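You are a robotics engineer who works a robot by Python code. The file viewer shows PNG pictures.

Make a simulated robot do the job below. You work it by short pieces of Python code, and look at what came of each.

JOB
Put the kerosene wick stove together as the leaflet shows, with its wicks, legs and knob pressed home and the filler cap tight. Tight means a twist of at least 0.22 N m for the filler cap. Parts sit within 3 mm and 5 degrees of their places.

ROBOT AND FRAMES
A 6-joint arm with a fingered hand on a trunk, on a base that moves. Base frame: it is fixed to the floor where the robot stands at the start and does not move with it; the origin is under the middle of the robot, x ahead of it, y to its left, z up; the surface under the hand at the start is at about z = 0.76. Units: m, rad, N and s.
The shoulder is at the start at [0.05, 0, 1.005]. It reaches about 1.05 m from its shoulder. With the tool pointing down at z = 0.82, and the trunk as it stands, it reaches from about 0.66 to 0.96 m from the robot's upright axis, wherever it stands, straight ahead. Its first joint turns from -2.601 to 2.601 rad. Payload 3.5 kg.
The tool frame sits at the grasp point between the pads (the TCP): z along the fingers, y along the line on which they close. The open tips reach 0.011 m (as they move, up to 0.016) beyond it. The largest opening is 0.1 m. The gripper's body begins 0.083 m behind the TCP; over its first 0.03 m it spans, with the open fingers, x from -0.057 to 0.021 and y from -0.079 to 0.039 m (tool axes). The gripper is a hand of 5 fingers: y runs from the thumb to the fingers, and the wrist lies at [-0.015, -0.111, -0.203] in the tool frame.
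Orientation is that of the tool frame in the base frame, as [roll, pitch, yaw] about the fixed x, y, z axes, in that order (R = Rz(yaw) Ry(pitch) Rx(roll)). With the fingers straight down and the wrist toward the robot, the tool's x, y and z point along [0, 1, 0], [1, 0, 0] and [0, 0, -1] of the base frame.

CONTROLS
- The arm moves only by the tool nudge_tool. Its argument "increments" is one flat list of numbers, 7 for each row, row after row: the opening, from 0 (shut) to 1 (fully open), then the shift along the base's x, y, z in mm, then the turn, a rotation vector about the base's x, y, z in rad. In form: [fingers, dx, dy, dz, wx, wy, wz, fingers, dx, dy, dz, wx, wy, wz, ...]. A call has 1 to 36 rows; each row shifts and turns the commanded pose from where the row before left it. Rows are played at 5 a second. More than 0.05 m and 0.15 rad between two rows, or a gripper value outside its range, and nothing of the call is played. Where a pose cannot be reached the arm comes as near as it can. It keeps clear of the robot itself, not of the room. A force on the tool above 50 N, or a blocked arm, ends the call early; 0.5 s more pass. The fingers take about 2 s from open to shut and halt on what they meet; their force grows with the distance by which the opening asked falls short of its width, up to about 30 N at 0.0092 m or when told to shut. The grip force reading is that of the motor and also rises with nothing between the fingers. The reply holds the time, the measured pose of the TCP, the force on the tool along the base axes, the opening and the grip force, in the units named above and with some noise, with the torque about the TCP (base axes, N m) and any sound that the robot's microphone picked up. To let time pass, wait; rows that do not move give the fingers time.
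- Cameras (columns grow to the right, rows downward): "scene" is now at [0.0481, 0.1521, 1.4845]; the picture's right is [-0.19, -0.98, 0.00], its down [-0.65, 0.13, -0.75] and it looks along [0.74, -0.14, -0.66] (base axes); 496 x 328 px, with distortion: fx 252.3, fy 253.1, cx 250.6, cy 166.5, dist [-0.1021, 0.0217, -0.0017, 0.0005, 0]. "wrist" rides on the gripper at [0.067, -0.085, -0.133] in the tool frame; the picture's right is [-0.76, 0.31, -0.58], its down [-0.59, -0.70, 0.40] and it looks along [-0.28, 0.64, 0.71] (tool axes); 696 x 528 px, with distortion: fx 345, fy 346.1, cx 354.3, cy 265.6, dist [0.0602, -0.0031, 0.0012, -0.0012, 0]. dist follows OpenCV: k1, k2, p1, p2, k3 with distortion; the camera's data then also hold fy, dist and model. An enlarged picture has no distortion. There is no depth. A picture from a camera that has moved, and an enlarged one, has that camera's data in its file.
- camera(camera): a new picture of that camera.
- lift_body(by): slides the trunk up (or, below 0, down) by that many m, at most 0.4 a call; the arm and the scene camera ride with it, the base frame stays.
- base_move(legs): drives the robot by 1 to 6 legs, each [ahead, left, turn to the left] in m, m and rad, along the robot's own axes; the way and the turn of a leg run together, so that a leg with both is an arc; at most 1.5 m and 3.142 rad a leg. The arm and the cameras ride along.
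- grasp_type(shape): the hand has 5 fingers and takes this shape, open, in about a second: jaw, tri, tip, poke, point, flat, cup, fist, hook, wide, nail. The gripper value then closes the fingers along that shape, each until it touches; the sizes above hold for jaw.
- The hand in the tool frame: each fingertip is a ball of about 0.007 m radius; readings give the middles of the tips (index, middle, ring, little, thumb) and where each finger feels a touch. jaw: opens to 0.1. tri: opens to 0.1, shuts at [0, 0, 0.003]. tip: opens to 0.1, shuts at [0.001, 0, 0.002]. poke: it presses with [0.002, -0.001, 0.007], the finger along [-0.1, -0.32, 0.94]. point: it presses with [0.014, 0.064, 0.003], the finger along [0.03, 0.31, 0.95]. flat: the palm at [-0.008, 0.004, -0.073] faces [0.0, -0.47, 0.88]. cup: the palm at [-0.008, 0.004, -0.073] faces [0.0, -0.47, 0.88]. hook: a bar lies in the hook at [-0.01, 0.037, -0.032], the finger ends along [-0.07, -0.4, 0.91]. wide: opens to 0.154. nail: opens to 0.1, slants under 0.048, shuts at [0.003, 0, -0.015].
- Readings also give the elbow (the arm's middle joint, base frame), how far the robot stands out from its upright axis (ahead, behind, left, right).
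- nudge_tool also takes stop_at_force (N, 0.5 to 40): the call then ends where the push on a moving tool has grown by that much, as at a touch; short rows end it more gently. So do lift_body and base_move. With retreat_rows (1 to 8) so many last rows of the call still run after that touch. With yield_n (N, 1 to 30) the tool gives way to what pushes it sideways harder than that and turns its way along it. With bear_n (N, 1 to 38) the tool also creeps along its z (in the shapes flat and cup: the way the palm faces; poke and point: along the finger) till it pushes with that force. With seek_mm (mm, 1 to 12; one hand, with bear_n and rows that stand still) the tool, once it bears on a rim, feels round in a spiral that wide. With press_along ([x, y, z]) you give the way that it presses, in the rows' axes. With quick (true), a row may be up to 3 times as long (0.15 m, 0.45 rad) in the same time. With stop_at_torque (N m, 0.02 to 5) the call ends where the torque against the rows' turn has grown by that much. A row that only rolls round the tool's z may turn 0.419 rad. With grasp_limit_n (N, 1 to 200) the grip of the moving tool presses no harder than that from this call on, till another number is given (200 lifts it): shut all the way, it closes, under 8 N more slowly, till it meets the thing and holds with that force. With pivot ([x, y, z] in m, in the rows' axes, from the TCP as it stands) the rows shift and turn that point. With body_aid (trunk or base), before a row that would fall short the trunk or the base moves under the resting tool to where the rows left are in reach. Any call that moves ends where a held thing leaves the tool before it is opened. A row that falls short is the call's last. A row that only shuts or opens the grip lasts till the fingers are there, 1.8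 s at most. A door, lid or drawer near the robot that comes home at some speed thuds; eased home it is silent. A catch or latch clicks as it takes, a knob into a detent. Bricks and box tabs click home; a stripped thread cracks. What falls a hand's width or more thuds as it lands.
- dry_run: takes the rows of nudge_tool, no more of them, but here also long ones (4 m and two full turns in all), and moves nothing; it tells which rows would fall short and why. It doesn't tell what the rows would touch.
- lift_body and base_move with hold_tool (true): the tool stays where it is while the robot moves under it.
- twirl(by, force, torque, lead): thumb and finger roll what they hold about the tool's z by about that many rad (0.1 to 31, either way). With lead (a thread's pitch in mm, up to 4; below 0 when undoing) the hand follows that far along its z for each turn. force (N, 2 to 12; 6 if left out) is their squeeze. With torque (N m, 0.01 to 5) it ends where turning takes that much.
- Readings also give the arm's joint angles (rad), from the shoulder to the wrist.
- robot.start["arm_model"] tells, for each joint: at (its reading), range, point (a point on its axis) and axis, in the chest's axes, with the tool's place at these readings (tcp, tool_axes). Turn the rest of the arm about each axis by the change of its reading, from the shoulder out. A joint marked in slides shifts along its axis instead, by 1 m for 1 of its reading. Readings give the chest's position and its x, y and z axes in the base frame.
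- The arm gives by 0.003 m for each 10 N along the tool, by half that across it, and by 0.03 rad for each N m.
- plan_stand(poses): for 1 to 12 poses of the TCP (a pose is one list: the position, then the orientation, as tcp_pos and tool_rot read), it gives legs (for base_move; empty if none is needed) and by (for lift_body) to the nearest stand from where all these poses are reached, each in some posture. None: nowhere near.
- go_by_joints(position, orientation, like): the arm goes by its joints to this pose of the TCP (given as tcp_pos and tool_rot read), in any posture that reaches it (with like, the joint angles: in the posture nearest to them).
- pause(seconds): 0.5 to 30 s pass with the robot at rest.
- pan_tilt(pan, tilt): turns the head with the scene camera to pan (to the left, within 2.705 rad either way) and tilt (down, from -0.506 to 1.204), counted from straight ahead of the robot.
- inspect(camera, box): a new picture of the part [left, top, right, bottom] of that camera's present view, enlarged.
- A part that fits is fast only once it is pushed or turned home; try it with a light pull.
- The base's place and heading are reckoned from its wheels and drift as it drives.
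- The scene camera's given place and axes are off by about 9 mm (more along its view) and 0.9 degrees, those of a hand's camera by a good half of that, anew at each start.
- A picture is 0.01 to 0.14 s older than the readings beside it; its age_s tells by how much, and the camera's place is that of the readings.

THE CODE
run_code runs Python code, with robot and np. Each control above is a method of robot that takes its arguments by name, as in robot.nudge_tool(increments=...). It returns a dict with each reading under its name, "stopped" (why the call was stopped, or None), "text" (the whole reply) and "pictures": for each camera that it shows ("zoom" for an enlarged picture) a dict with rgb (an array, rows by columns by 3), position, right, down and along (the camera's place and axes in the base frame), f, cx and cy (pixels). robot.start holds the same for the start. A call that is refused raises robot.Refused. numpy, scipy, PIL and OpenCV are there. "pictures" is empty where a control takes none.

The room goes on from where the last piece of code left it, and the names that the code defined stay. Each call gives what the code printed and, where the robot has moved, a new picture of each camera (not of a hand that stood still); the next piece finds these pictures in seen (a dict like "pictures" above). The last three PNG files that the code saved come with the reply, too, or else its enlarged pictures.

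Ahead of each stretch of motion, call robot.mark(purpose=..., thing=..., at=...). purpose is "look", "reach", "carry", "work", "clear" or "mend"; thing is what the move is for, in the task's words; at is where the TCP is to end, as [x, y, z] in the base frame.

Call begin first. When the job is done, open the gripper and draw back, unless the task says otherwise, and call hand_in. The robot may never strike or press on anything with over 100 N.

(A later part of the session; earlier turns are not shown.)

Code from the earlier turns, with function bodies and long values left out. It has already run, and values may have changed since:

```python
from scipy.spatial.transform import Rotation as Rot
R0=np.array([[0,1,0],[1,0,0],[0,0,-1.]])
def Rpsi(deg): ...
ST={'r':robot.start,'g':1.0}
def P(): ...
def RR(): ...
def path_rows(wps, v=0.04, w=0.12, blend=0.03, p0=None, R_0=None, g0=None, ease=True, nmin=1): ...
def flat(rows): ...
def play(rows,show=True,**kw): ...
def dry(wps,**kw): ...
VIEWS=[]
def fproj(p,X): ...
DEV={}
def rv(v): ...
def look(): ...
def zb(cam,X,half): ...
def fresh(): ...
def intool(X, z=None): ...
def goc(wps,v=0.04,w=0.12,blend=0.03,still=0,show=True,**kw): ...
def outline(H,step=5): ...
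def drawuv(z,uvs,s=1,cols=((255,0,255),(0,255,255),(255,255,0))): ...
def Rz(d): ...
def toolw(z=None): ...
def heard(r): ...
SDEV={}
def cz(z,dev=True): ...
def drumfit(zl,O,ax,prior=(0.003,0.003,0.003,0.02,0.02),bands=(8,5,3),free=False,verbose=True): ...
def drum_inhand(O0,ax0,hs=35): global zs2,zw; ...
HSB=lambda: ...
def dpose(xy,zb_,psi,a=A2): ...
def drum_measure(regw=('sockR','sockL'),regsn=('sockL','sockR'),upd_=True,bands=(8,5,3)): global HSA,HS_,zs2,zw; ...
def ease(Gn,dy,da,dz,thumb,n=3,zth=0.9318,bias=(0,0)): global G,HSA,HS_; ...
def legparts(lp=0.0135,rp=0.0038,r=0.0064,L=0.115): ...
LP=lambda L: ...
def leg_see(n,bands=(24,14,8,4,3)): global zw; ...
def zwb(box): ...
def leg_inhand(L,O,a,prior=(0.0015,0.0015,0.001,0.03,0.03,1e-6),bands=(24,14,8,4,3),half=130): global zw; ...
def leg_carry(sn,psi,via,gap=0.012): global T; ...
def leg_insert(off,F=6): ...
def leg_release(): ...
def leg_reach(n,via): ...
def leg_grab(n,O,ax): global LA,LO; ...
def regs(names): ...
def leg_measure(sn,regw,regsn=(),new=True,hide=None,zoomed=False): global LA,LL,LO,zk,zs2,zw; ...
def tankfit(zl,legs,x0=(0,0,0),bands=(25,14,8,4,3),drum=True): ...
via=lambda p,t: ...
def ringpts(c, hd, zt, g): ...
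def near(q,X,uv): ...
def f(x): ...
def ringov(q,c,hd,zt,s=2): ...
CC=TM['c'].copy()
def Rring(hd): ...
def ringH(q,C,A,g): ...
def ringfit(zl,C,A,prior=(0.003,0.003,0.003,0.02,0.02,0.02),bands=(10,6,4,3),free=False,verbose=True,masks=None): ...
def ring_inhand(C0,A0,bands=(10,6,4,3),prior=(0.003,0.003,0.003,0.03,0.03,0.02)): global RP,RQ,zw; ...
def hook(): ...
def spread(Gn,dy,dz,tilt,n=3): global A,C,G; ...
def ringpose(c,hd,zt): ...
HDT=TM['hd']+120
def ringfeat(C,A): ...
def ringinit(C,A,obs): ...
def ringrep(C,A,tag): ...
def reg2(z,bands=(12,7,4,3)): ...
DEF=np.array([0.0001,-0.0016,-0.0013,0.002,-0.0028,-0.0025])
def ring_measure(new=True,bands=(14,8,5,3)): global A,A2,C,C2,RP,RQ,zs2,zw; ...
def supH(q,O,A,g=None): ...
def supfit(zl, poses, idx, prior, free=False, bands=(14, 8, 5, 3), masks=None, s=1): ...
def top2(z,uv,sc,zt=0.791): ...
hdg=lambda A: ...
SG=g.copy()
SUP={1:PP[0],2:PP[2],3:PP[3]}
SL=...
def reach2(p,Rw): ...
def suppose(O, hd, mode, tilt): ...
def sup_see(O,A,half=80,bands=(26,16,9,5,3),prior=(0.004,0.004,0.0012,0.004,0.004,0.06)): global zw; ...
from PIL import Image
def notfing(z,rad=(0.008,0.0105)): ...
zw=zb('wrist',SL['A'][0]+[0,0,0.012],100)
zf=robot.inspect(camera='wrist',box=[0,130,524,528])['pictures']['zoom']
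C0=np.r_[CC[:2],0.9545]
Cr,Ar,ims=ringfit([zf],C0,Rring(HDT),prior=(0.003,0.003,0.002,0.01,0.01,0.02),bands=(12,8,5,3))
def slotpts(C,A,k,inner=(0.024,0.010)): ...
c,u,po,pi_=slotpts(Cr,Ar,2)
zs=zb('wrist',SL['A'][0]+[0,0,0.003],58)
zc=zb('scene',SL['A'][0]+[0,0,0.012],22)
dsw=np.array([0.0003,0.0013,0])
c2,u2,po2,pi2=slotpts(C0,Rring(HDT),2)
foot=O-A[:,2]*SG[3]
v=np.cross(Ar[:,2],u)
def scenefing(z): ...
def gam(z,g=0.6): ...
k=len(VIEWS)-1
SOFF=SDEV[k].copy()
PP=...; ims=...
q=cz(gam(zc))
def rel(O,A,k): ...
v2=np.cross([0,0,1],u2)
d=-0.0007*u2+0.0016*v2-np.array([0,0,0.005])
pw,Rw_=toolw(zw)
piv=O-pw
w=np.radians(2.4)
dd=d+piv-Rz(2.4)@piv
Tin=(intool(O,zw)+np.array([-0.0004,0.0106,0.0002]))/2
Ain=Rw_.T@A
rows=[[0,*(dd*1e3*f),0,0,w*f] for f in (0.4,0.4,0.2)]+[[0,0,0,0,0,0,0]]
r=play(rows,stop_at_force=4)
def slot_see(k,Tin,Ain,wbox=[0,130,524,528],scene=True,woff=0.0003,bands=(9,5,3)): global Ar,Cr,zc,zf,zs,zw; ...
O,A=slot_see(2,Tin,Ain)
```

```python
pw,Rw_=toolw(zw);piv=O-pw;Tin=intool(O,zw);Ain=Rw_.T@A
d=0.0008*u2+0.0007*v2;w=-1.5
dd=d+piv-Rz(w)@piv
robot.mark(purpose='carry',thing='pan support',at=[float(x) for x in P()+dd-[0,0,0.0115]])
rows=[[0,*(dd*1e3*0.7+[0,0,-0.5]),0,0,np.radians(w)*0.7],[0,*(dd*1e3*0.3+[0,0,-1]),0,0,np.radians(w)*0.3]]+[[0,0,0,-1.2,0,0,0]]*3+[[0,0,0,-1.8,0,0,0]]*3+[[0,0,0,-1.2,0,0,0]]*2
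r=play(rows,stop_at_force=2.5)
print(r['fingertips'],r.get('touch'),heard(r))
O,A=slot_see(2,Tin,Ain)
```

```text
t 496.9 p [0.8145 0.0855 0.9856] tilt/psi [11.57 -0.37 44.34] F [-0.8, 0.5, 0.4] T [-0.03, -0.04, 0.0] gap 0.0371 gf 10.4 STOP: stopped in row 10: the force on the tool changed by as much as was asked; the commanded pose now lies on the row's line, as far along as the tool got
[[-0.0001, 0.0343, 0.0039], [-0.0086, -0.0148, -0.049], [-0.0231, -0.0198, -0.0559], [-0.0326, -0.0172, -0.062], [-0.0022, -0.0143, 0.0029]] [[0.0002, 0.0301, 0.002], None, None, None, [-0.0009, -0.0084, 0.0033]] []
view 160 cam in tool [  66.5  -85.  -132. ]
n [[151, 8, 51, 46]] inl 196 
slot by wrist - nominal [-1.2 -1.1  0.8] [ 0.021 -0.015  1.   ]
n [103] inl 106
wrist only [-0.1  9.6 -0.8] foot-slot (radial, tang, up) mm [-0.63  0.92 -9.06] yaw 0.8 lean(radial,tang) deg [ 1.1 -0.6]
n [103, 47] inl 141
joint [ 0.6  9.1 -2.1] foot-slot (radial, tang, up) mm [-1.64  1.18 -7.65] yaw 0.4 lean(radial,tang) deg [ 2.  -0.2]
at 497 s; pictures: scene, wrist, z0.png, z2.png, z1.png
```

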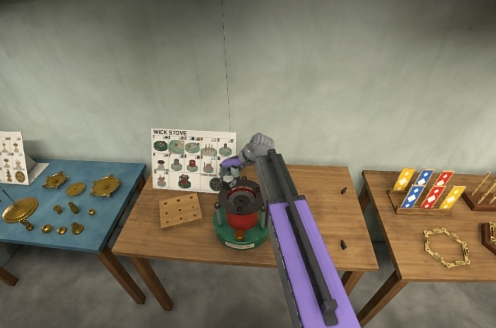

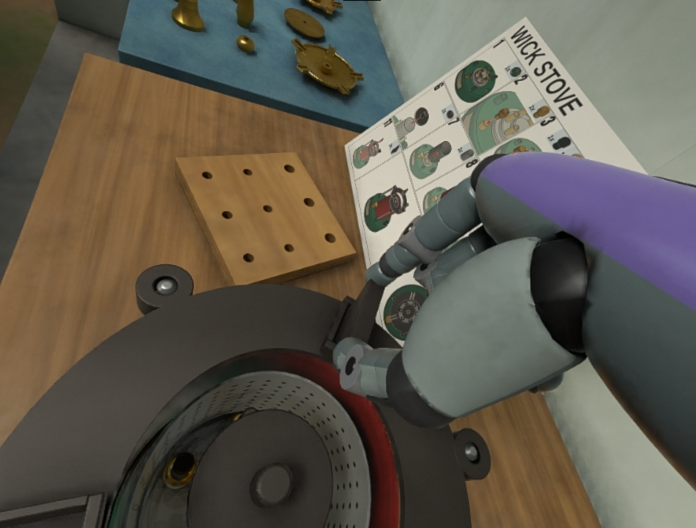

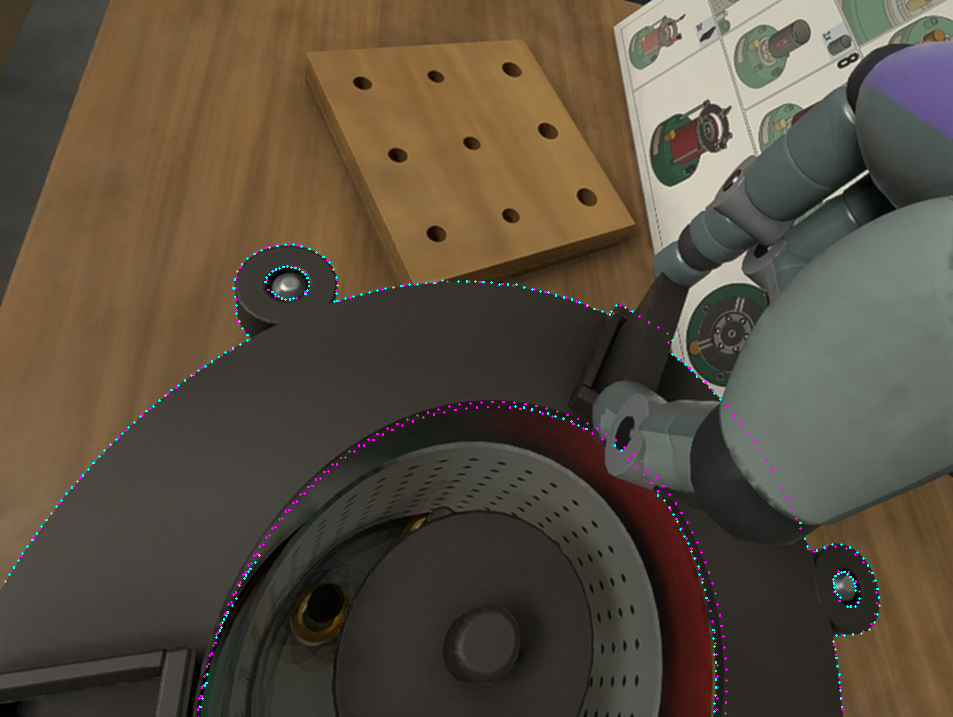

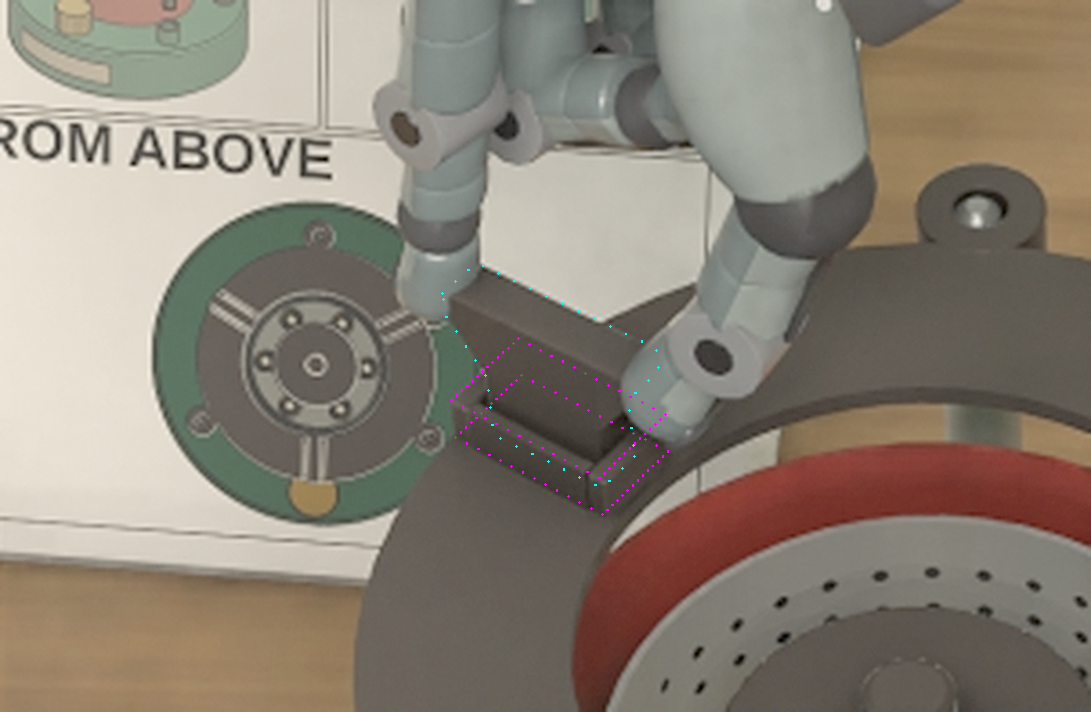

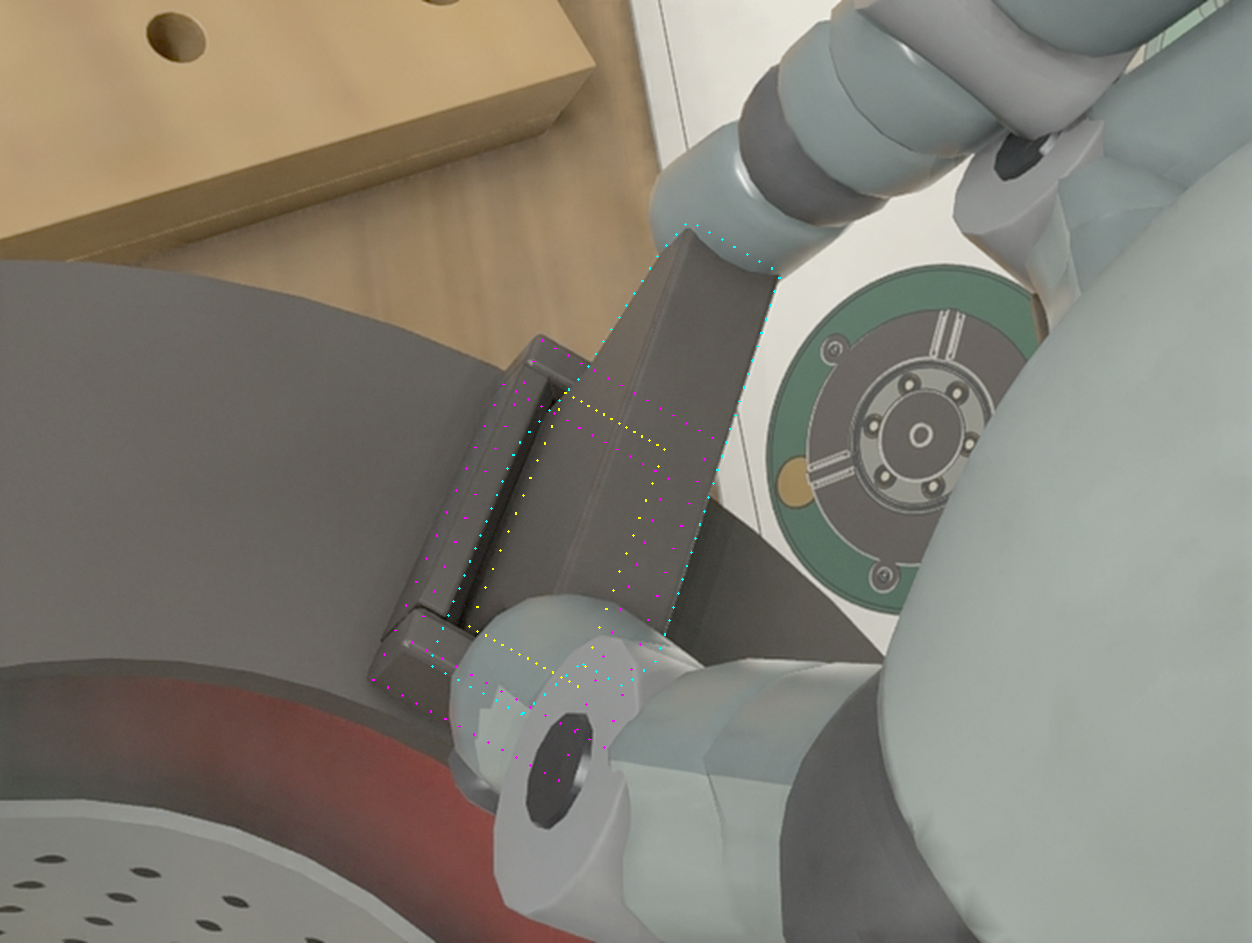

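```python
p,R=fresh()
robot.mark(purpose='clear',thing='pan support',at=[float(x) for x in p+R[:,1]*0.008+[0,0,0.04]])
r=play([[0,0,0,0,0,0,0]]*3,grasp_limit_n=3,yield_n=1.5)
print(r['fingertips'],r.get('touch'),heard(r));print(r['text'])
V=look();DEV[len(VIEWS)-1]=DEF.copy();SDEV[len(VIEWS)-1]=SOFF.copy()
zc=zb('scene',c2+[0,0,0.012],22);Image.fromarray(gam(zc)['rgb']).resize((992,648),Image.LANCZOS).save('z1.png')
```

```text
t 498.1 p [0.8145 0.0855 0.9853] tilt/psi [11.57 -0.37 44.34] F [0.3, 0.0, 0.3] T [0.01, 0.01, -0.02] gap 0.0351 gf 3.5 STOP: None
[[-0.0001, 0.0343, 0.0039], [-0.0079, -0.0148, -0.045], [-0.0224, -0.0188, -0.0508], [-0.0319, -0.0172, -0.0591], [0.0004, -0.0147, 0.0031]] [[0.0, 0.0289, 0.0012], None, None, None, [-0.0001, -0.0086, 0.0035]] []
clock: 498.1
tcp_pos: [0.8145, 0.0855, 0.9853]
tool_rot: [3.135, -0.202, 2.346]
ft_force: [0.3, 0.0, 0.3]
mean force: [0.08, -0.24, 0.51]
wrist_torque: [0.01, 0.01, -0.02]
finger_gap: 0.0351
grasp_force: 3.5
shape: tip
fingertips: [[-0.0001, 0.0343, 0.0039], [-0.0079, -0.0148, -0.045], [-0.0224, -0.0188, -0.0508], [-0.0319, -0.0172, -0.0591], [0.0004, -0.0147, 0.0031]]
touch: [[0.0, 0.0289, 0.0012], -, -, -, [-0.0001, -0.0086, 0.0035]]
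joint angles: [0.024, 1.562, 0.0, 0.157, 0.616, -1.257, -0.846]
elbow: [0.674, -0.0289, 1.1813]
joints allow a turn about the tool's z of: [2.618, -0.349]
trunk travel left (down, up): [-0.681, 0.029]
robot x, y, heading: [0.0838, -0.0055, -0.009]
stands out: [0.799, 0.342, 0.313, 0.313]
chest position: [0.086, -0.0096, 1.1857]
chest axes: [[0.9999, -0.0125, -0.001], [0.0125, 0.9999, -0.0007], [0.001, 0.0007, 1.0]]
head pan, tilt: [-0.194, 0.719]
view 161 cam in tool [  66.6  -85.  -132. ]
at 498 s; pictures: scene, wrist, z1.png
```

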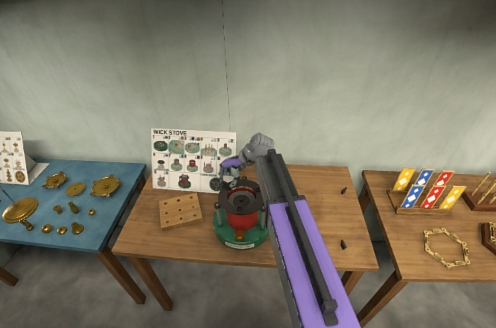

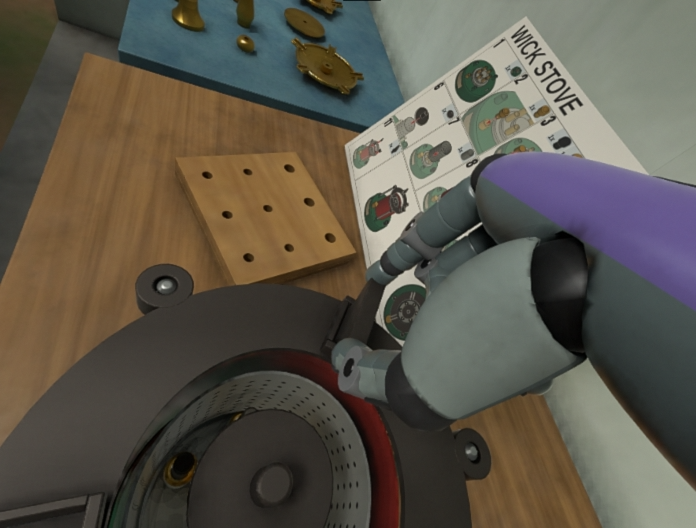

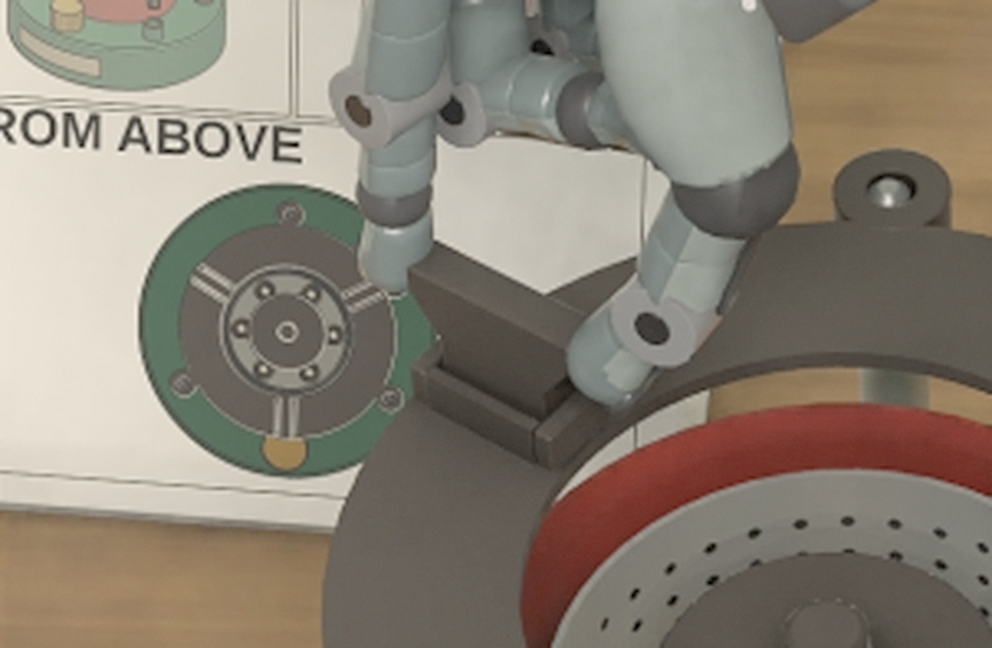

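```python
O2,A2=SUP[2]
PT=np.array([0.0007,0.0026,0.003])
for tilt in (0,-0.1,-0.2,-0.3):
  for mode in ('T',):
    R2=suppose(O2,-64.9,mode,tilt);t2=O2-[0,0,0.006]-R2@PT
    RC=suppose(O2,-76.55,mode,tilt);tC=np.r_[SL['C'][0][:2],0.984-0.006]-RC@PT
    p,R=fresh()
    wps=[(p+[0,0,0.04],R,0.7),(np.array([0.85,-0.25,1.0]),R2,0.5),(t2+[0,0,0.03],R2,0.5),(t2-[0,0,0.003],R2,0.3),(t2+[0,0,0.05],R2,0),(np.array([0.81,-0.2,1.02]),RC,0),(tC+[0,0,0.03],RC,0),(tC-[0,0,0.003],RC,0)]
    rows=path_rows(wps,v=0.2,w=0.5,blend=0,ease=False);rows=[]
    pp,Rp=p,R
    for q,Rq,g in wps: rows.append([g,*((q-pp)*1e3),*Rot.from_matrix(Rq@Rp.T).as_rotvec()]);pp,Rp=q,Rq
    print(tilt,mode,robot.dry_run(increments=flat(rows))['text'][:700]);print()
```

```text
0 T would fall short: row 3, 4, 5 (row 3: joint 3 at its end (1 is at the shoulder); short by 0.025 m and 0.0 rad; another posture of the arm reaches the last pose; with body_aid the robot looks for a place from which the rows are in reach)
fingertips at the last pose, as now bent (base frame): [[0.819, -0.023, 0.974], [0.773, -0.042, 1.022], [0.772, -0.058, 1.029], [0.776, -0.066, 1.037], [0.771, -0.034, 0.975]]

-0.1 T would fall short: row 4 (row 4: joint 3 at its end (1 is at the shoulder); short by 0.012 m and 0.0 rad; another posture of the arm reaches the last pose; with body_aid the robot looks for a place from which the rows are in reach)
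fingertips at the last pose, as now bent (base frame): [[0.819, -0.023, 0.974], [0.772, -0.037, 1.022], [0.771, -0.052, 1.031], [0.775, -0.06, 1.04], [0.771, -0.034, 0.975]]

-0.2 T every row is in reach
fingertips at the last pose, as now bent (base frame): [[0.819, -0.023, 0.974], [0.77, -0.033, 1.023], [0.77, -0.047, 1.032], [0.773, -0.053, 1.042], [0.771, -0.034, 0.975]]

-0.3 T every row is in reach
fingertips at the last pose, as now bent (base frame): [[0.819, -0.023, 0.974], [0.769, -0.028, 1.022], [0.768, -0.041, 1.033], [0.772, -0.047, 1.044], [0.771, -0.034, 0.975]]
at 498 s; pictures: scene, wrist
```

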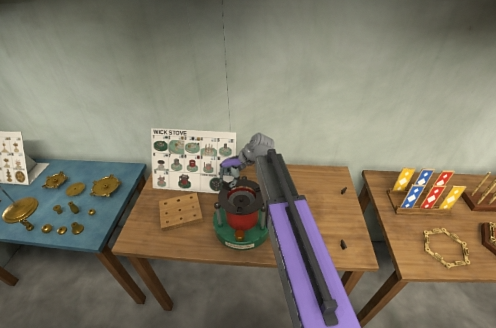

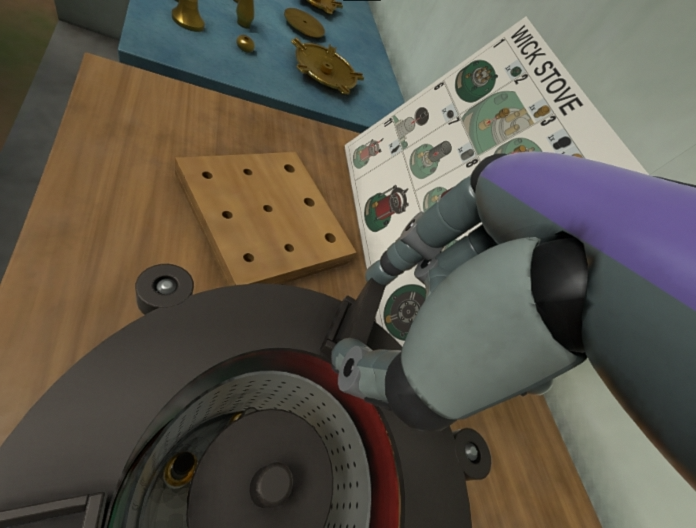

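```python
p,R=fresh();y=R[:,1]
r=play([[0.72,0,0,0,0,0,0],[0.72,*(y*3),0,0,0],[0.72,*(y*3+[0,0,1]),0,0,0]]);print(r['fingertips'],r.get('touch'))
ok=not any(t is not None for t in (r.get('touch') or []))
if ok:
    R2=suppose(O2,-64.9,'T',-0.28);t2=O2-[0,0,0.006]-R2@PT
    robot.mark(purpose='reach',thing='pan support',at=[float(x) for x in t2])
    p,R=fresh()
    r=goc([(p+[0,0,0.04],R,0.72),(np.array([0.835,-0.10,1.025]),Rpsi(37)@rv([0,0.02,0]),0.6),(t2+[0,0.02,0.085],R2,0.4),(t2+[0,0,0.03],R2,0.36)],v=0.04,w=0.12,blend=0.03,still=1)
    O2,A2=sup_see(O2,A2,half=80,prior=(0.004,0.004,0.0012,0.004,0.004,0.06))
    regs([]);zc=zb('scene',np.r_[CC[:2],0.95],45);Image.fromarray(gam(zc)['rgb']).resize((1240,810),Image.LANCZOS).save('z2.png')
```

```text
t 500.2 p [0.8183 0.0912 0.9856] tilt/psi [11.57 -0.37 44.34] F [0.1, 0.1, 1.1] T [0.03, -0.01, 0.01] gap 0.0748 gf 0.1 STOP: None
[[-0.0003, 0.0444, 0.0029], [-0.0084, -0.0117, -0.0328], [-0.0241, -0.0163, -0.0414], [-0.0333, -0.0155, -0.0493], [0.0005, -0.0436, 0.003]] None
t 505.5 p [ 0.8492 -0.4803  0.8158] tilt/psi [-16.16  -0.14  25.09] F [0.5, -0.2, 1.5] T [0.01, 0.0, 0.02] gap 0.0374 gf 0.1 STOP: None
   cam-based [ 0.8495 -0.4791  0.8161] [-16.1   -0.01  25.1 ] err mm [-0.  -0.2 -2. ]
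view 162 cam in tool [  66.1  -84.  -133.8]
n [192] inl 199
top [ 0.8505 -0.4763  0.7901] -65.3 in tool [ 9.3  2.1 24.3] axis in tool [-0.964 -0.007  0.268]
scene reg: default
at 506 s; pictures: scene, wrist, z1.png, z2.png
```

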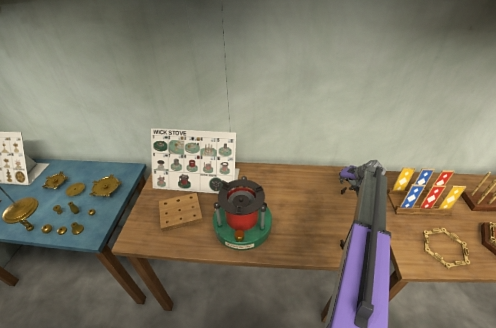

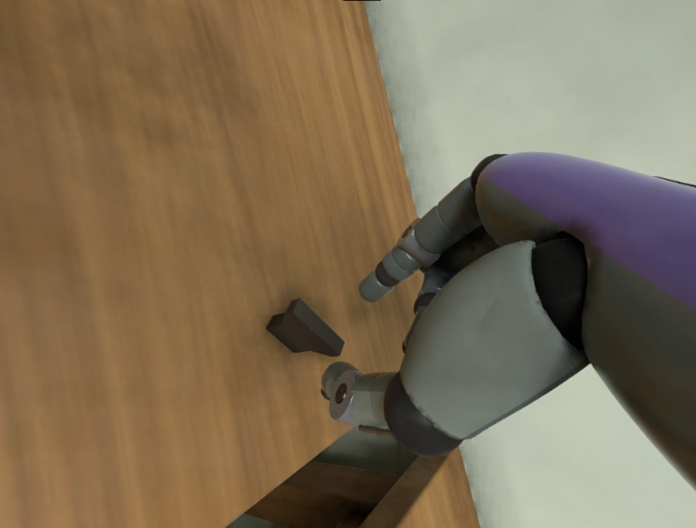

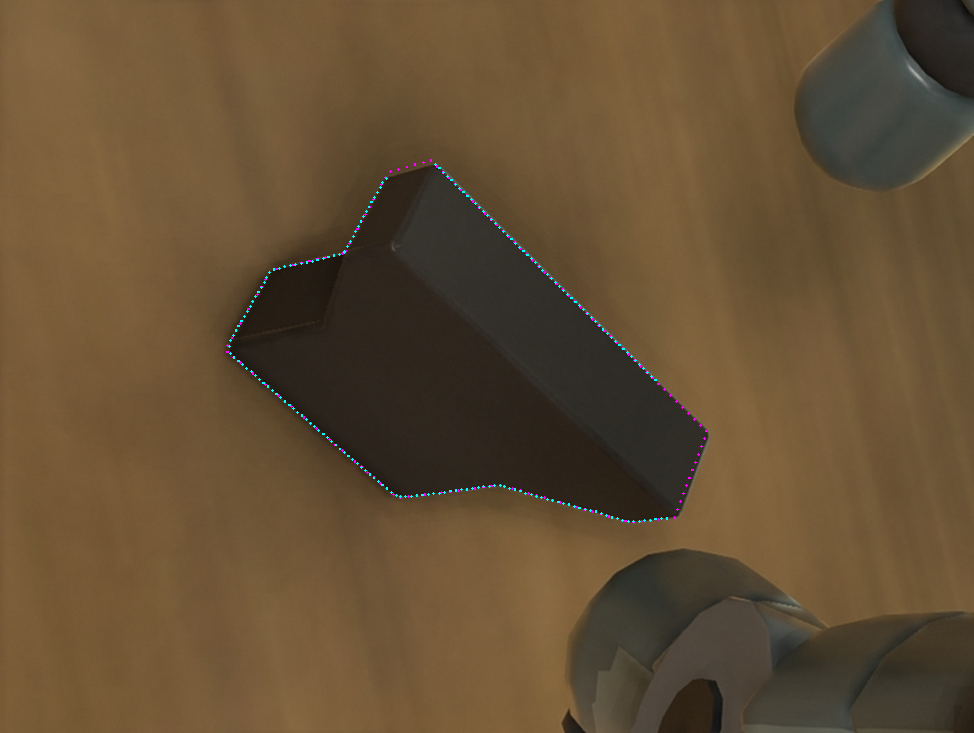

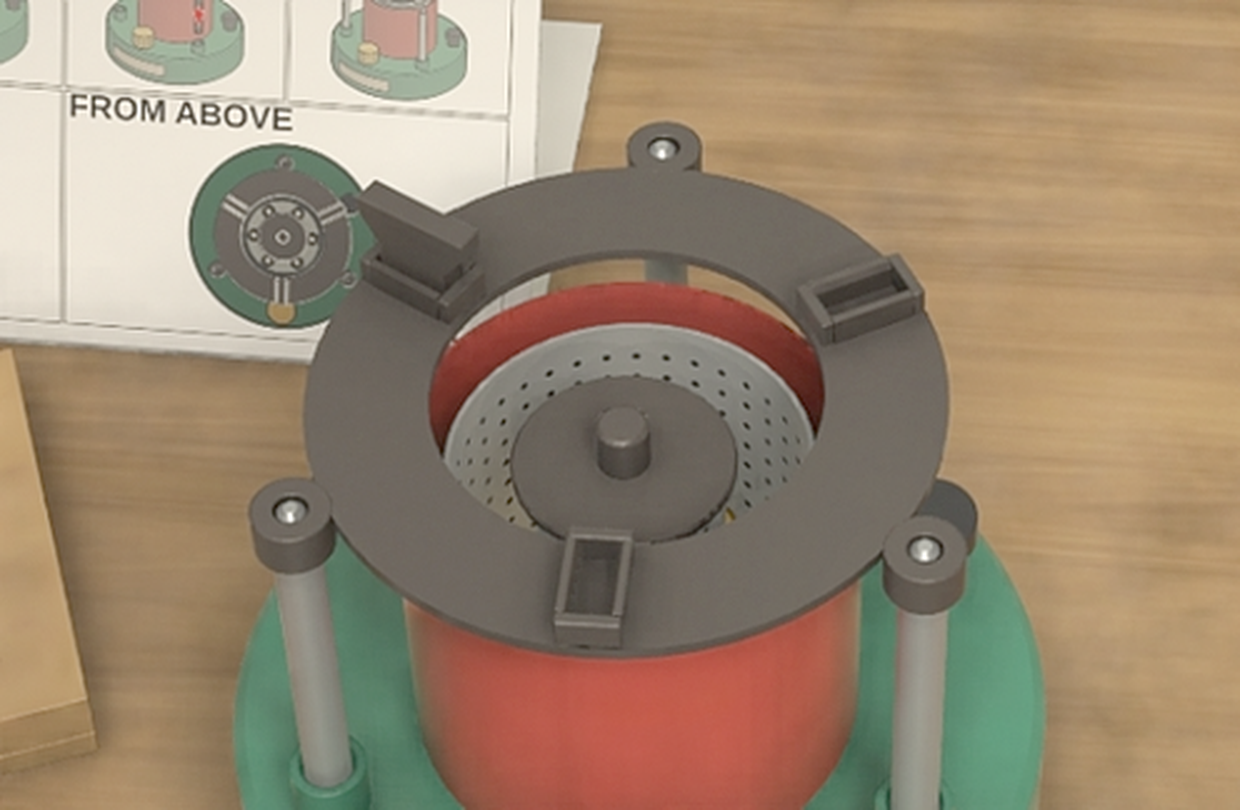

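```python
R2=suppose(O2,hdg(A2),'T',-0.28);p,R=fresh()
On=p+R@intool(O2,zw);t2=On-[0,0,0.0065]-R2@PT;print(t2)
robot.mark(purpose='reach',thing='pan support',at=[float(x) for x in t2])
r=goc([(t2+[0,0,0.012],R2,0.3),(t2,R2,0.22)],v=0.012,w=0.1,blend=0.004,still=1,stop_at_force=4)
print(r['fingertips'],r.get('touch'))
V=look();zw=zb('wrist',O2-[0,0,0.012],90)
PP,_,ims=supfit([zw],[(O2,A2)],[0],(0.003,0.003,0.0012,0.008,0.008,0.04),bands=(16,9,5,3),masks=[notfing(zw)],s=1.4);ims[0].save('z1.png')
O2b,A2b=PP[0];print(O2b,hdg(A2b),'pinch pt in tool',(intool(O2b-[0,0,0.0065],zw)*1e3).round(1))
```

```text
[ 0.8481 -0.4772  0.7867]
t 507.5 p [ 0.8487 -0.4766  0.7877] tilt/psi [-16.04  -0.09  24.56] F [-0.2, -0.4, 0.2] T [0.0, 0.02, 0.0] gap 0.0204 gf 0.1 STOP: None
   cam-based [ 0.8499 -0.4763  0.7875] [-15.94  -0.12  24.55] err mm [1.8 0.9 0.8]
[[0.0, 0.0184, 0.0037], [-0.0092, -0.0116, -0.0321], [-0.023, -0.0172, -0.0404], [-0.0337, -0.0159, -0.0492], [-0.0003, -0.0189, 0.0027]] None
view 163 cam in tool [  65.1  -83.9 -132.8]
n [155] inl 146
[ 0.8517 -0.4765  0.7911] -64.9 pinch pt in tool [-0.1  1.6  3. ]
at 508 s; pictures: scene, wrist, z1.png
```

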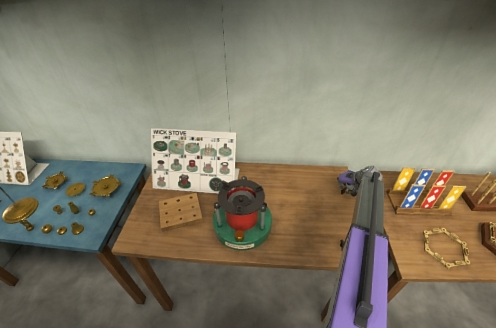

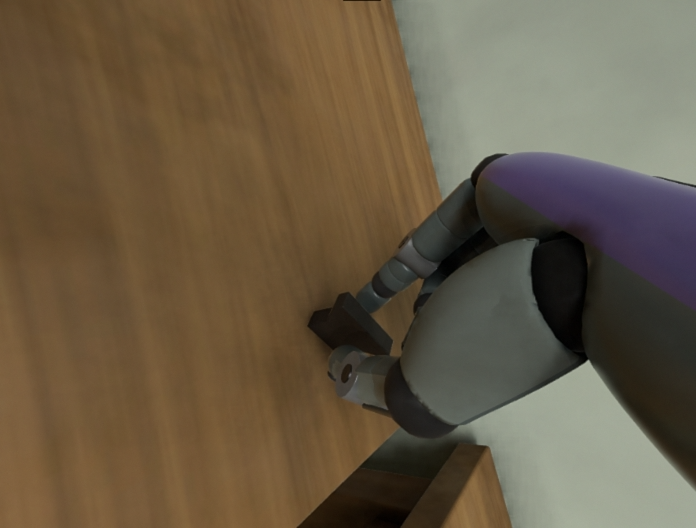

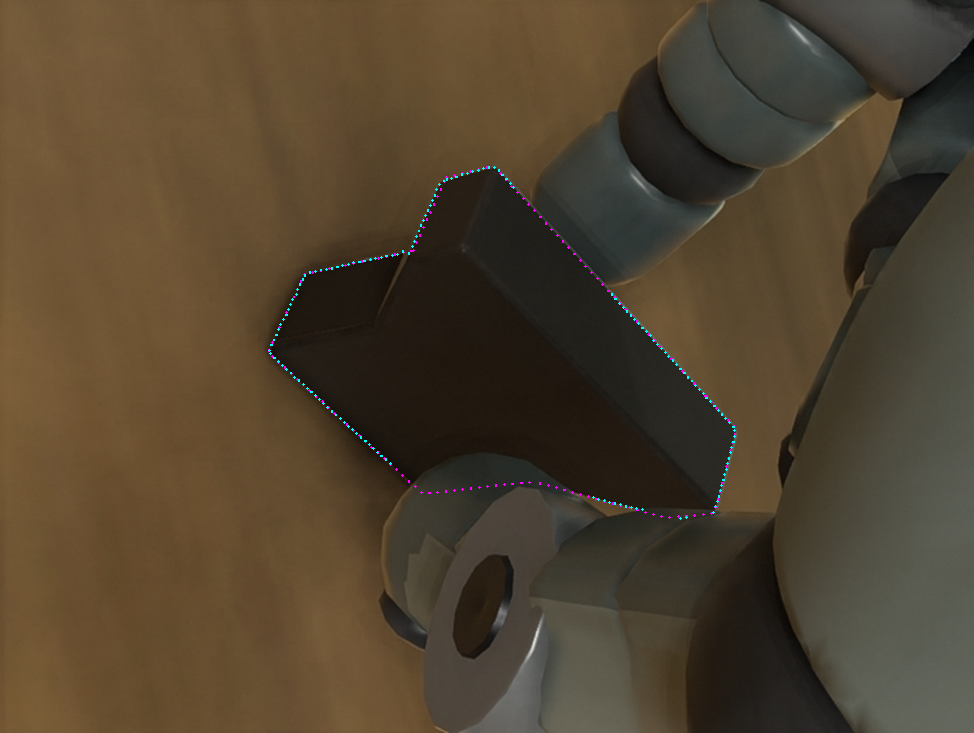

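```python
r=play([[0.12,0,0,0,0,0,0],[0.0,0,0,0,0,0,0],[0.0,0,0,0,0,0,0]],grasp_limit_n=10)
print(r['fingertips'],r.get('touch'))
V=look();zw=zb('wrist',O2b-[0,0,0.012],90);pw,Rw_=toolw(zw)
PP,_,ims=supfit([gam(zw)],[(O2b,A2b)],[0],(0.002,0.002,0.001,0.06,0.06,0.06),bands=(18,12,8,5,3),masks=[notfing(zw)],s=1.4);ims[0].save('z1.png')
O,A=PP[0];print(O,hdg(A),A[:,2],(intool(O,zw)*1e3).round(1),(Rw_.T@A).round(3))
```

```text
t 509.1 p [ 0.8484 -0.4767  0.7874] tilt/psi [-16.04  -0.09  24.56] F [-0.6, 0.0, -0.8] T [0.03, -0.03, 0.0] gap 0.0078 gf 9.9 STOP: None
[[0.0014, 0.0088, 0.0021], [-0.0089, -0.0142, -0.0413], [-0.0231, -0.0188, -0.0491], [-0.0317, -0.0167, -0.0579], [0.0009, -0.0103, 0.0025]] [[0.0014, 0.0045, 0.0013], None, None, None, [-0.0002, -0.0043, 0.001]]
view 164 cam in tool [  65.1  -83.9 -132.8]
n [133] inl 113
[ 0.8439 -0.4757  0.7963] -61.8 [-0.0502 -0.0076  0.9987] [ 0.4 -4.8 -9.7] [[-0.964  0.049 -0.261]
 [ 0.063  0.997 -0.047]
 [ 0.258 -0.062 -0.964]]
at 509 s; pictures: scene, wrist, z1.png
```

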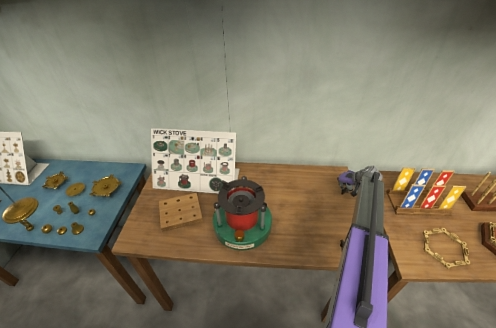

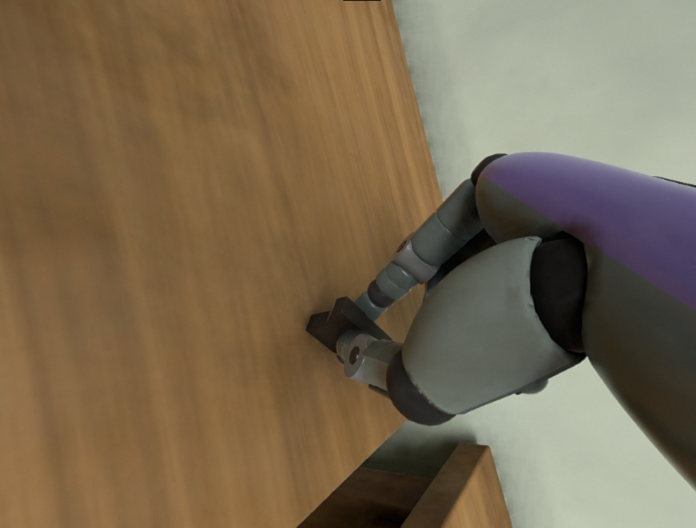

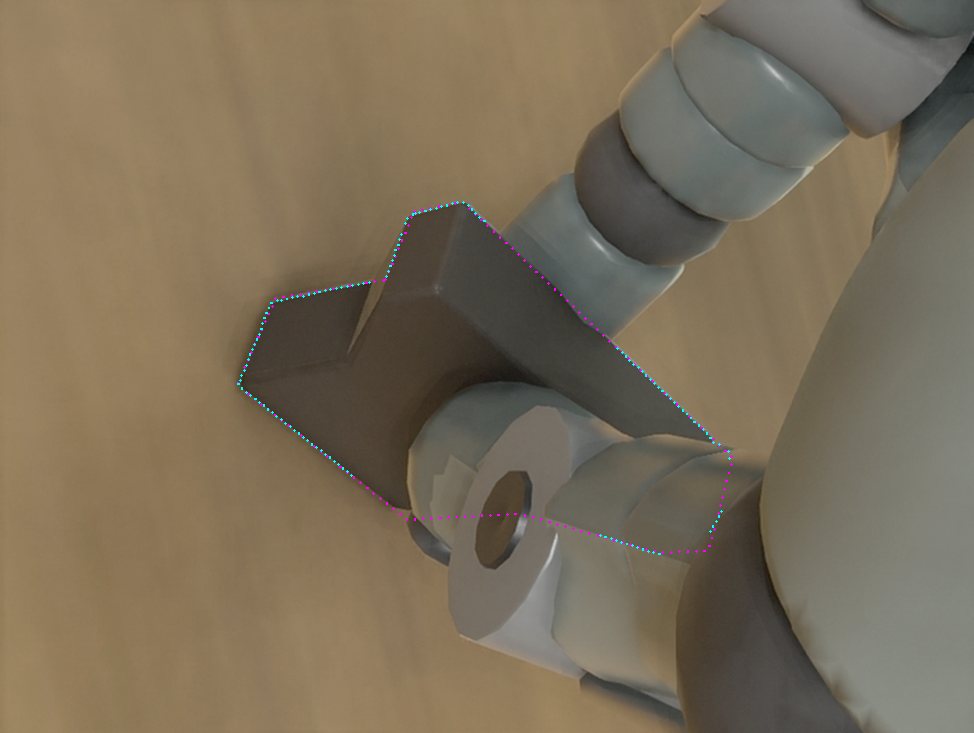

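```python
def notfing2(z):
    q=cz(z);pw,Rw_=toolw(z);ft=np.array(ST['r']['fingertips'])
    cs=[(ft[0],0.008),(ft[0]+[0,0.003,-0.008],0.008)]+[(ft[4]+s*np.array([-0.021,-0.004,-0.022]),0.0095+0.004*s) for s in np.linspace(0,1.2,7)]
    C=[fproj(q,(pw+Rw_@c)[None])[0] for c,_ in cs];Rr=[ra*q['f']/((pw+Rw_@c-q['position'])@q['along']) for c,ra in cs]
    f=lambda e:np.all([np.linalg.norm(e-c,axis=1)>r_ for c,r_ in zip(C,Rr)],0);f.C=C;f.R=Rr;return f
m=notfing2(zw)
Og=pw+Rw_@np.array([-0.0019,-0.0005,-0.0033])
PP,_,ims=supfit([gam(zw)],[(Og,A2b)],[0],(0.002,0.002,0.0007,0.06,0.06,0.06),bands=(14,8,5,3),masks=[m],s=1.4)
from PIL import ImageDraw
d_=ImageDraw.Draw(ims[0])
for c_,r_ in zip(m.C,m.R): d_.ellipse([*((c_-r_)*1.4),*((c_+r_)*1.4)],outline=(255,255,0))
ims[0].save('z1.png')
O,A=PP[0];print(O,hdg(A),A[:,2],(intool(O,zw)*1e3).round(1),(Rw_.T@A).round(3))
```

```text
n [101] inl 106
[ 0.8502 -0.4773  0.791 ] -60.4 [ 0.0186 -0.0082  0.9998] [-2.   0.2 -3.4] [[-0.953  0.089 -0.289]
 [ 0.088  0.996  0.016]
 [ 0.289 -0.011 -0.957]]
at 509 s; pictures: z1.png
```

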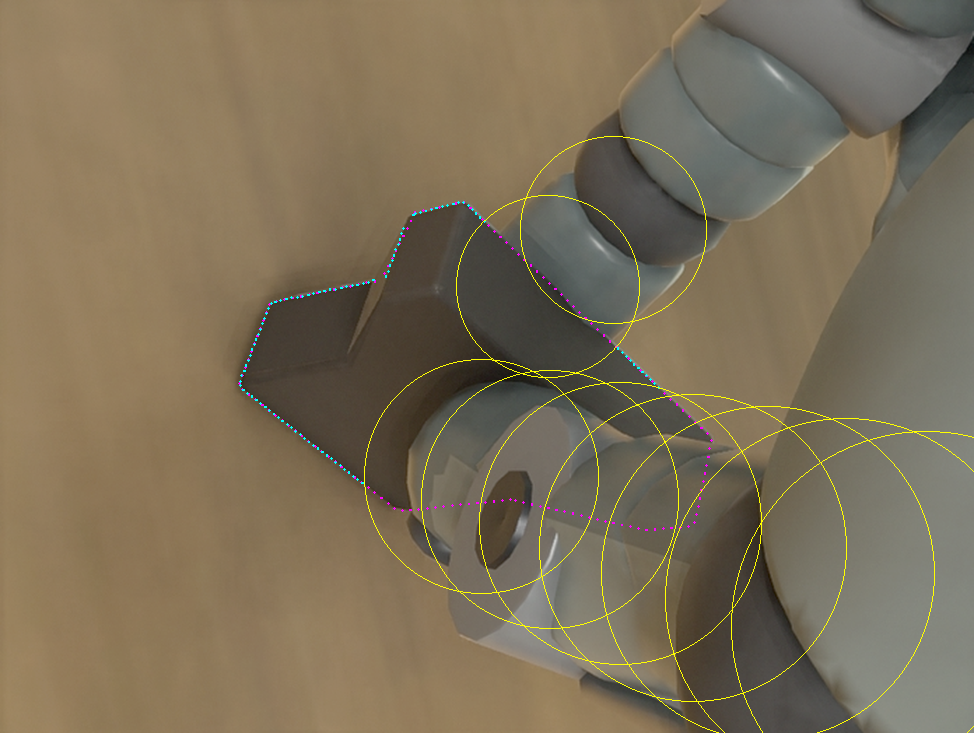

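```python
Tin=intool(O,zw);Ain=Rw_.T@A
RC=Rz(SL['C'][1])@Ain.T
tC=np.r_[SL['C'][0][:2],0.9633+SG[3]+0.008]-RC@Tin+[0,-0.001,0];print(tC,Rot.from_matrix(RC@R0.T).as_euler('xyz',degrees=True))
p,R=fresh()
wps=[(p+[0,0,0.05],R,0.0),(np.array([0.82,-0.24,0.99]),RC,0.0),(tC+[0.004,-0.04,0.026],RC,0.0),(tC+[0,0,0.016],RC,0.0),(tC,RC,0.0)]
dry(wps)
robot.mark(purpose='carry',thing='pan support',at=[float(x) for x in tC-[0,0,0.017]])
rows=[[0,0,0,3,0,0,0],[0,0,0,7,0,0,0]]+path_rows(wps,0.03,0.1,0.03,p0=p+[0,0,0.010],R_0=R)+[[0,0,0,0,0,0,0]]
r=play(rows)
print(r['fingertips'],r.get('touch'))
V=look();kk=len(VIEWS)-1;DEV[kk]=DEF.copy();SDEV[kk]=SOFF.copy()
zw=zb('wrist',SL['C'][0]+[0,0,0.012],100);pw,Rw_=toolw(zw)
PP,_,ims=supfit([gam(zw)],[(pw+Rw_@Tin,Rw_@Ain)],[0],(0.001,0.001,0.0007,0.05,0.05,0.06),bands=(9,5,3),masks=[notfing2(zw)],s=1.6);ims[0].save('z1.png')
O,A=PP[0];print(O,hdg(A),A[:,2],(intool(O,zw)*1e3).round(1),(Rw_.T@A).round(3))
zc=zb('scene',SL['C'][0]+[0,0,0.012],22);Image.fromarray(gam(zc)['rgb']).resize((992,648),Image.LANCZOS).save('z2.png')
```

```text
[ 0.7867 -0.0298  0.9971] [-16.8081  -0.89     8.3897]
every row is in reach
fingertips at the last pose, as now bent (base frame): [[0.796, -0.029, 0.995], [0.771, -0.03, 1.039], [0.769, -0.042, 1.05], [0.771, -0.046, 1.061], [0.777, -0.033, 0.995]]
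t 514.8 p [ 0.7838 -0.0309  0.9954] tilt/psi [-16.79  -0.58   8.84] F [-0.4, 0.8, 0.1] T [0.02, 0.02, 0.0] gap 0.007 gf 9.9 STOP: None
[[0.0014, 0.0088, 0.0021], [-0.0078, -0.0155, -0.0491], [-0.0235, -0.0189, -0.055], [-0.0315, -0.0172, -0.0634], [0.0009, -0.0103, 0.0025]] [[0.001, 0.0048, 0.0015], None, None, None, [0.001, -0.0043, 0.0021]]
view 165 cam in tool [  65.5  -84.9 -133.8]
n [86] inl 86
[ 0.7843 -0.0331  0.999 ] -77.4 [-0.0158 -0.0117  0.9998] [-1.6  0.2 -3.5] [[-0.953  0.066 -0.297]
 [ 0.071  0.998 -0.003]
 [ 0.296 -0.024 -0.955]]
at 515 s; pictures: scene, wrist, z1.png, z2.png
```

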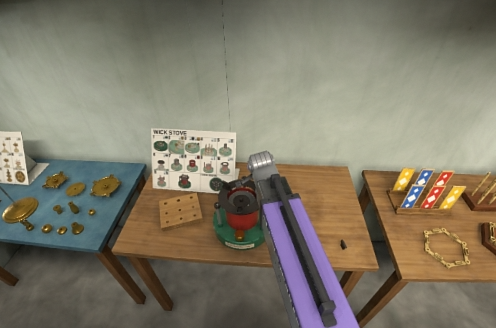

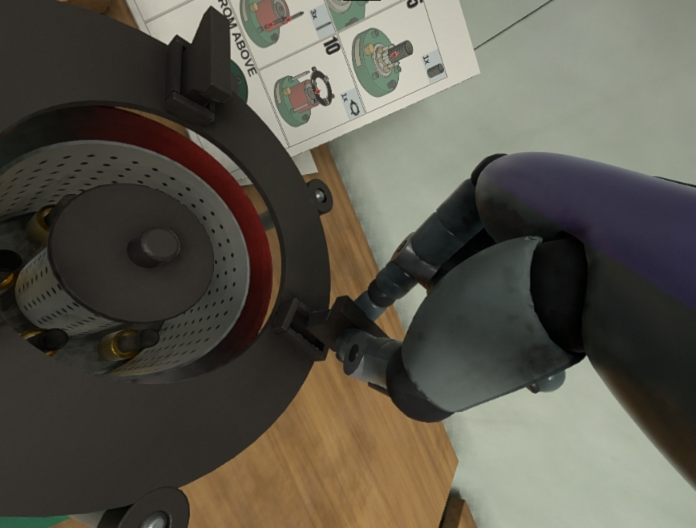

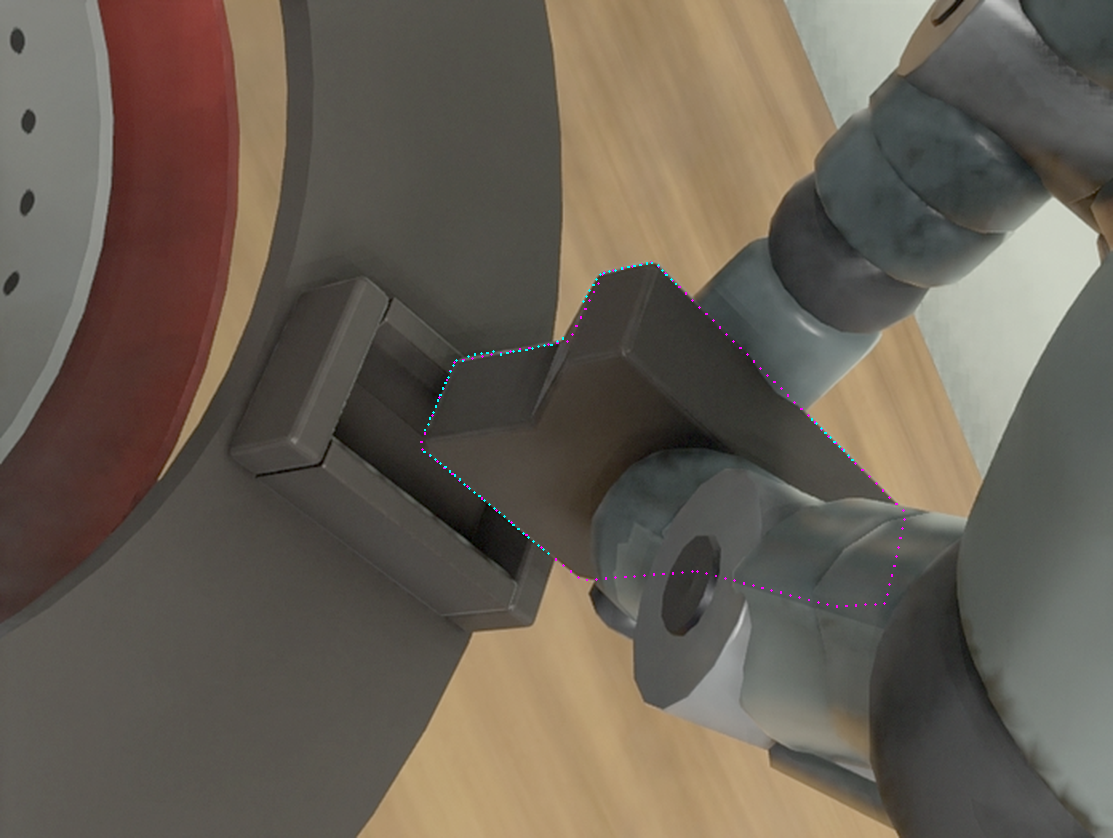

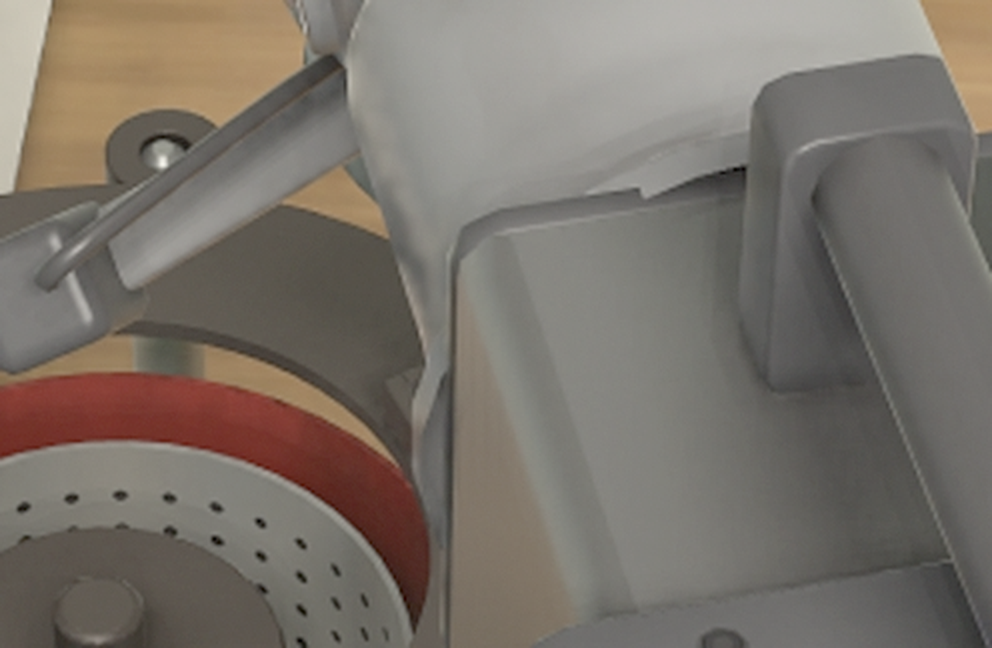

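```python
def slot_see2(k,Tin,Ain,new=True,wbox=[0,0,696,528],woff=(0,0),bands=(7,5,3),rmask=None,half=75):
    global zw,zf,Cr,Ar
    if new: V=look()
    kk=len(VIEWS)-1;DEV[kk]=DEF.copy();SDEV[kk]=SOFF.copy()
    c2,u2,po2,pi2=slotpts(C0,Rring(HDT),k)
    zf=robot.inspect(camera='wrist',box=wbox)['pictures']['zoom'];zf['cam']='wrist';zf['pose']=kk
    Cr,Ar,ims=ringfit([zf],C0,Rring(HDT),prior=(0.003,0.003,0.002,0.006,0.006,0.01),bands=(9,6,4,3),masks=[rmask]);ims[0].save('z0.png')
    c,u,_,_=slotpts(Cr,Ar,k);print('slot by wrist - nominal',((c-c2)*1e3).round(1),Ar[:,2].round(3),'yaw',round(hdg(Ar)-HDT,2))
    zw=zb('wrist',c2+[0,0,0.010],half);q=cz(zw);DEV[kk][:3]+=(c2-c)+woff[0]*q['right']+woff[1]*q['down'];pw,Rw_=toolw(zw)
    pr=(0.0004,0.0004,0.0003,0.03,0.03,0.05)
    PP,_,ims=supfit([gam(zw)],[(pw+Rw_@Tin,Rw_@Ain)],[0],pr,bands=bands,masks=[notfing2(zw)],s=1.4)
    O,A=PP[0];print('wrist only',(intool(O,zw)*1e3).round(1),end=' ');rel(O,A,k)
    q=cz(gam(zw,0.5));drawuv(q,[fproj(q,po2),outline(supH(q,O,A),8),fproj(q,pi2)],s=2).save('z1.png')
    return O,A
for k in range(3): print(k,slotpts(C0,Rring(HDT),k)[0])
O,A=slot_see2(1,Tin,Ain,new=False,rmask=lambda e:e[:,0]<335)
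```

```text
0 [0.7    0.0622 0.9633]
1 [ 0.787  -0.0297  0.9633]
2 [0.823  0.0916 0.9633]
n [[136, 16, 80, 25]] inl 251 
slot by wrist - nominal [-2.   0.2  0.2] [ 0.003 -0.002  1.   ] yaw -0.35
n [112] inl 112
wrist only [-1.7  0.2 -3.5] foot-slot (radial, tang, up) mm [ 3.18 -1.08  5.93] yaw -0.8 lean(radial,tang) deg [ 0.5 -1. ]
at 515 s; pictures: z0.png, z1.png
```

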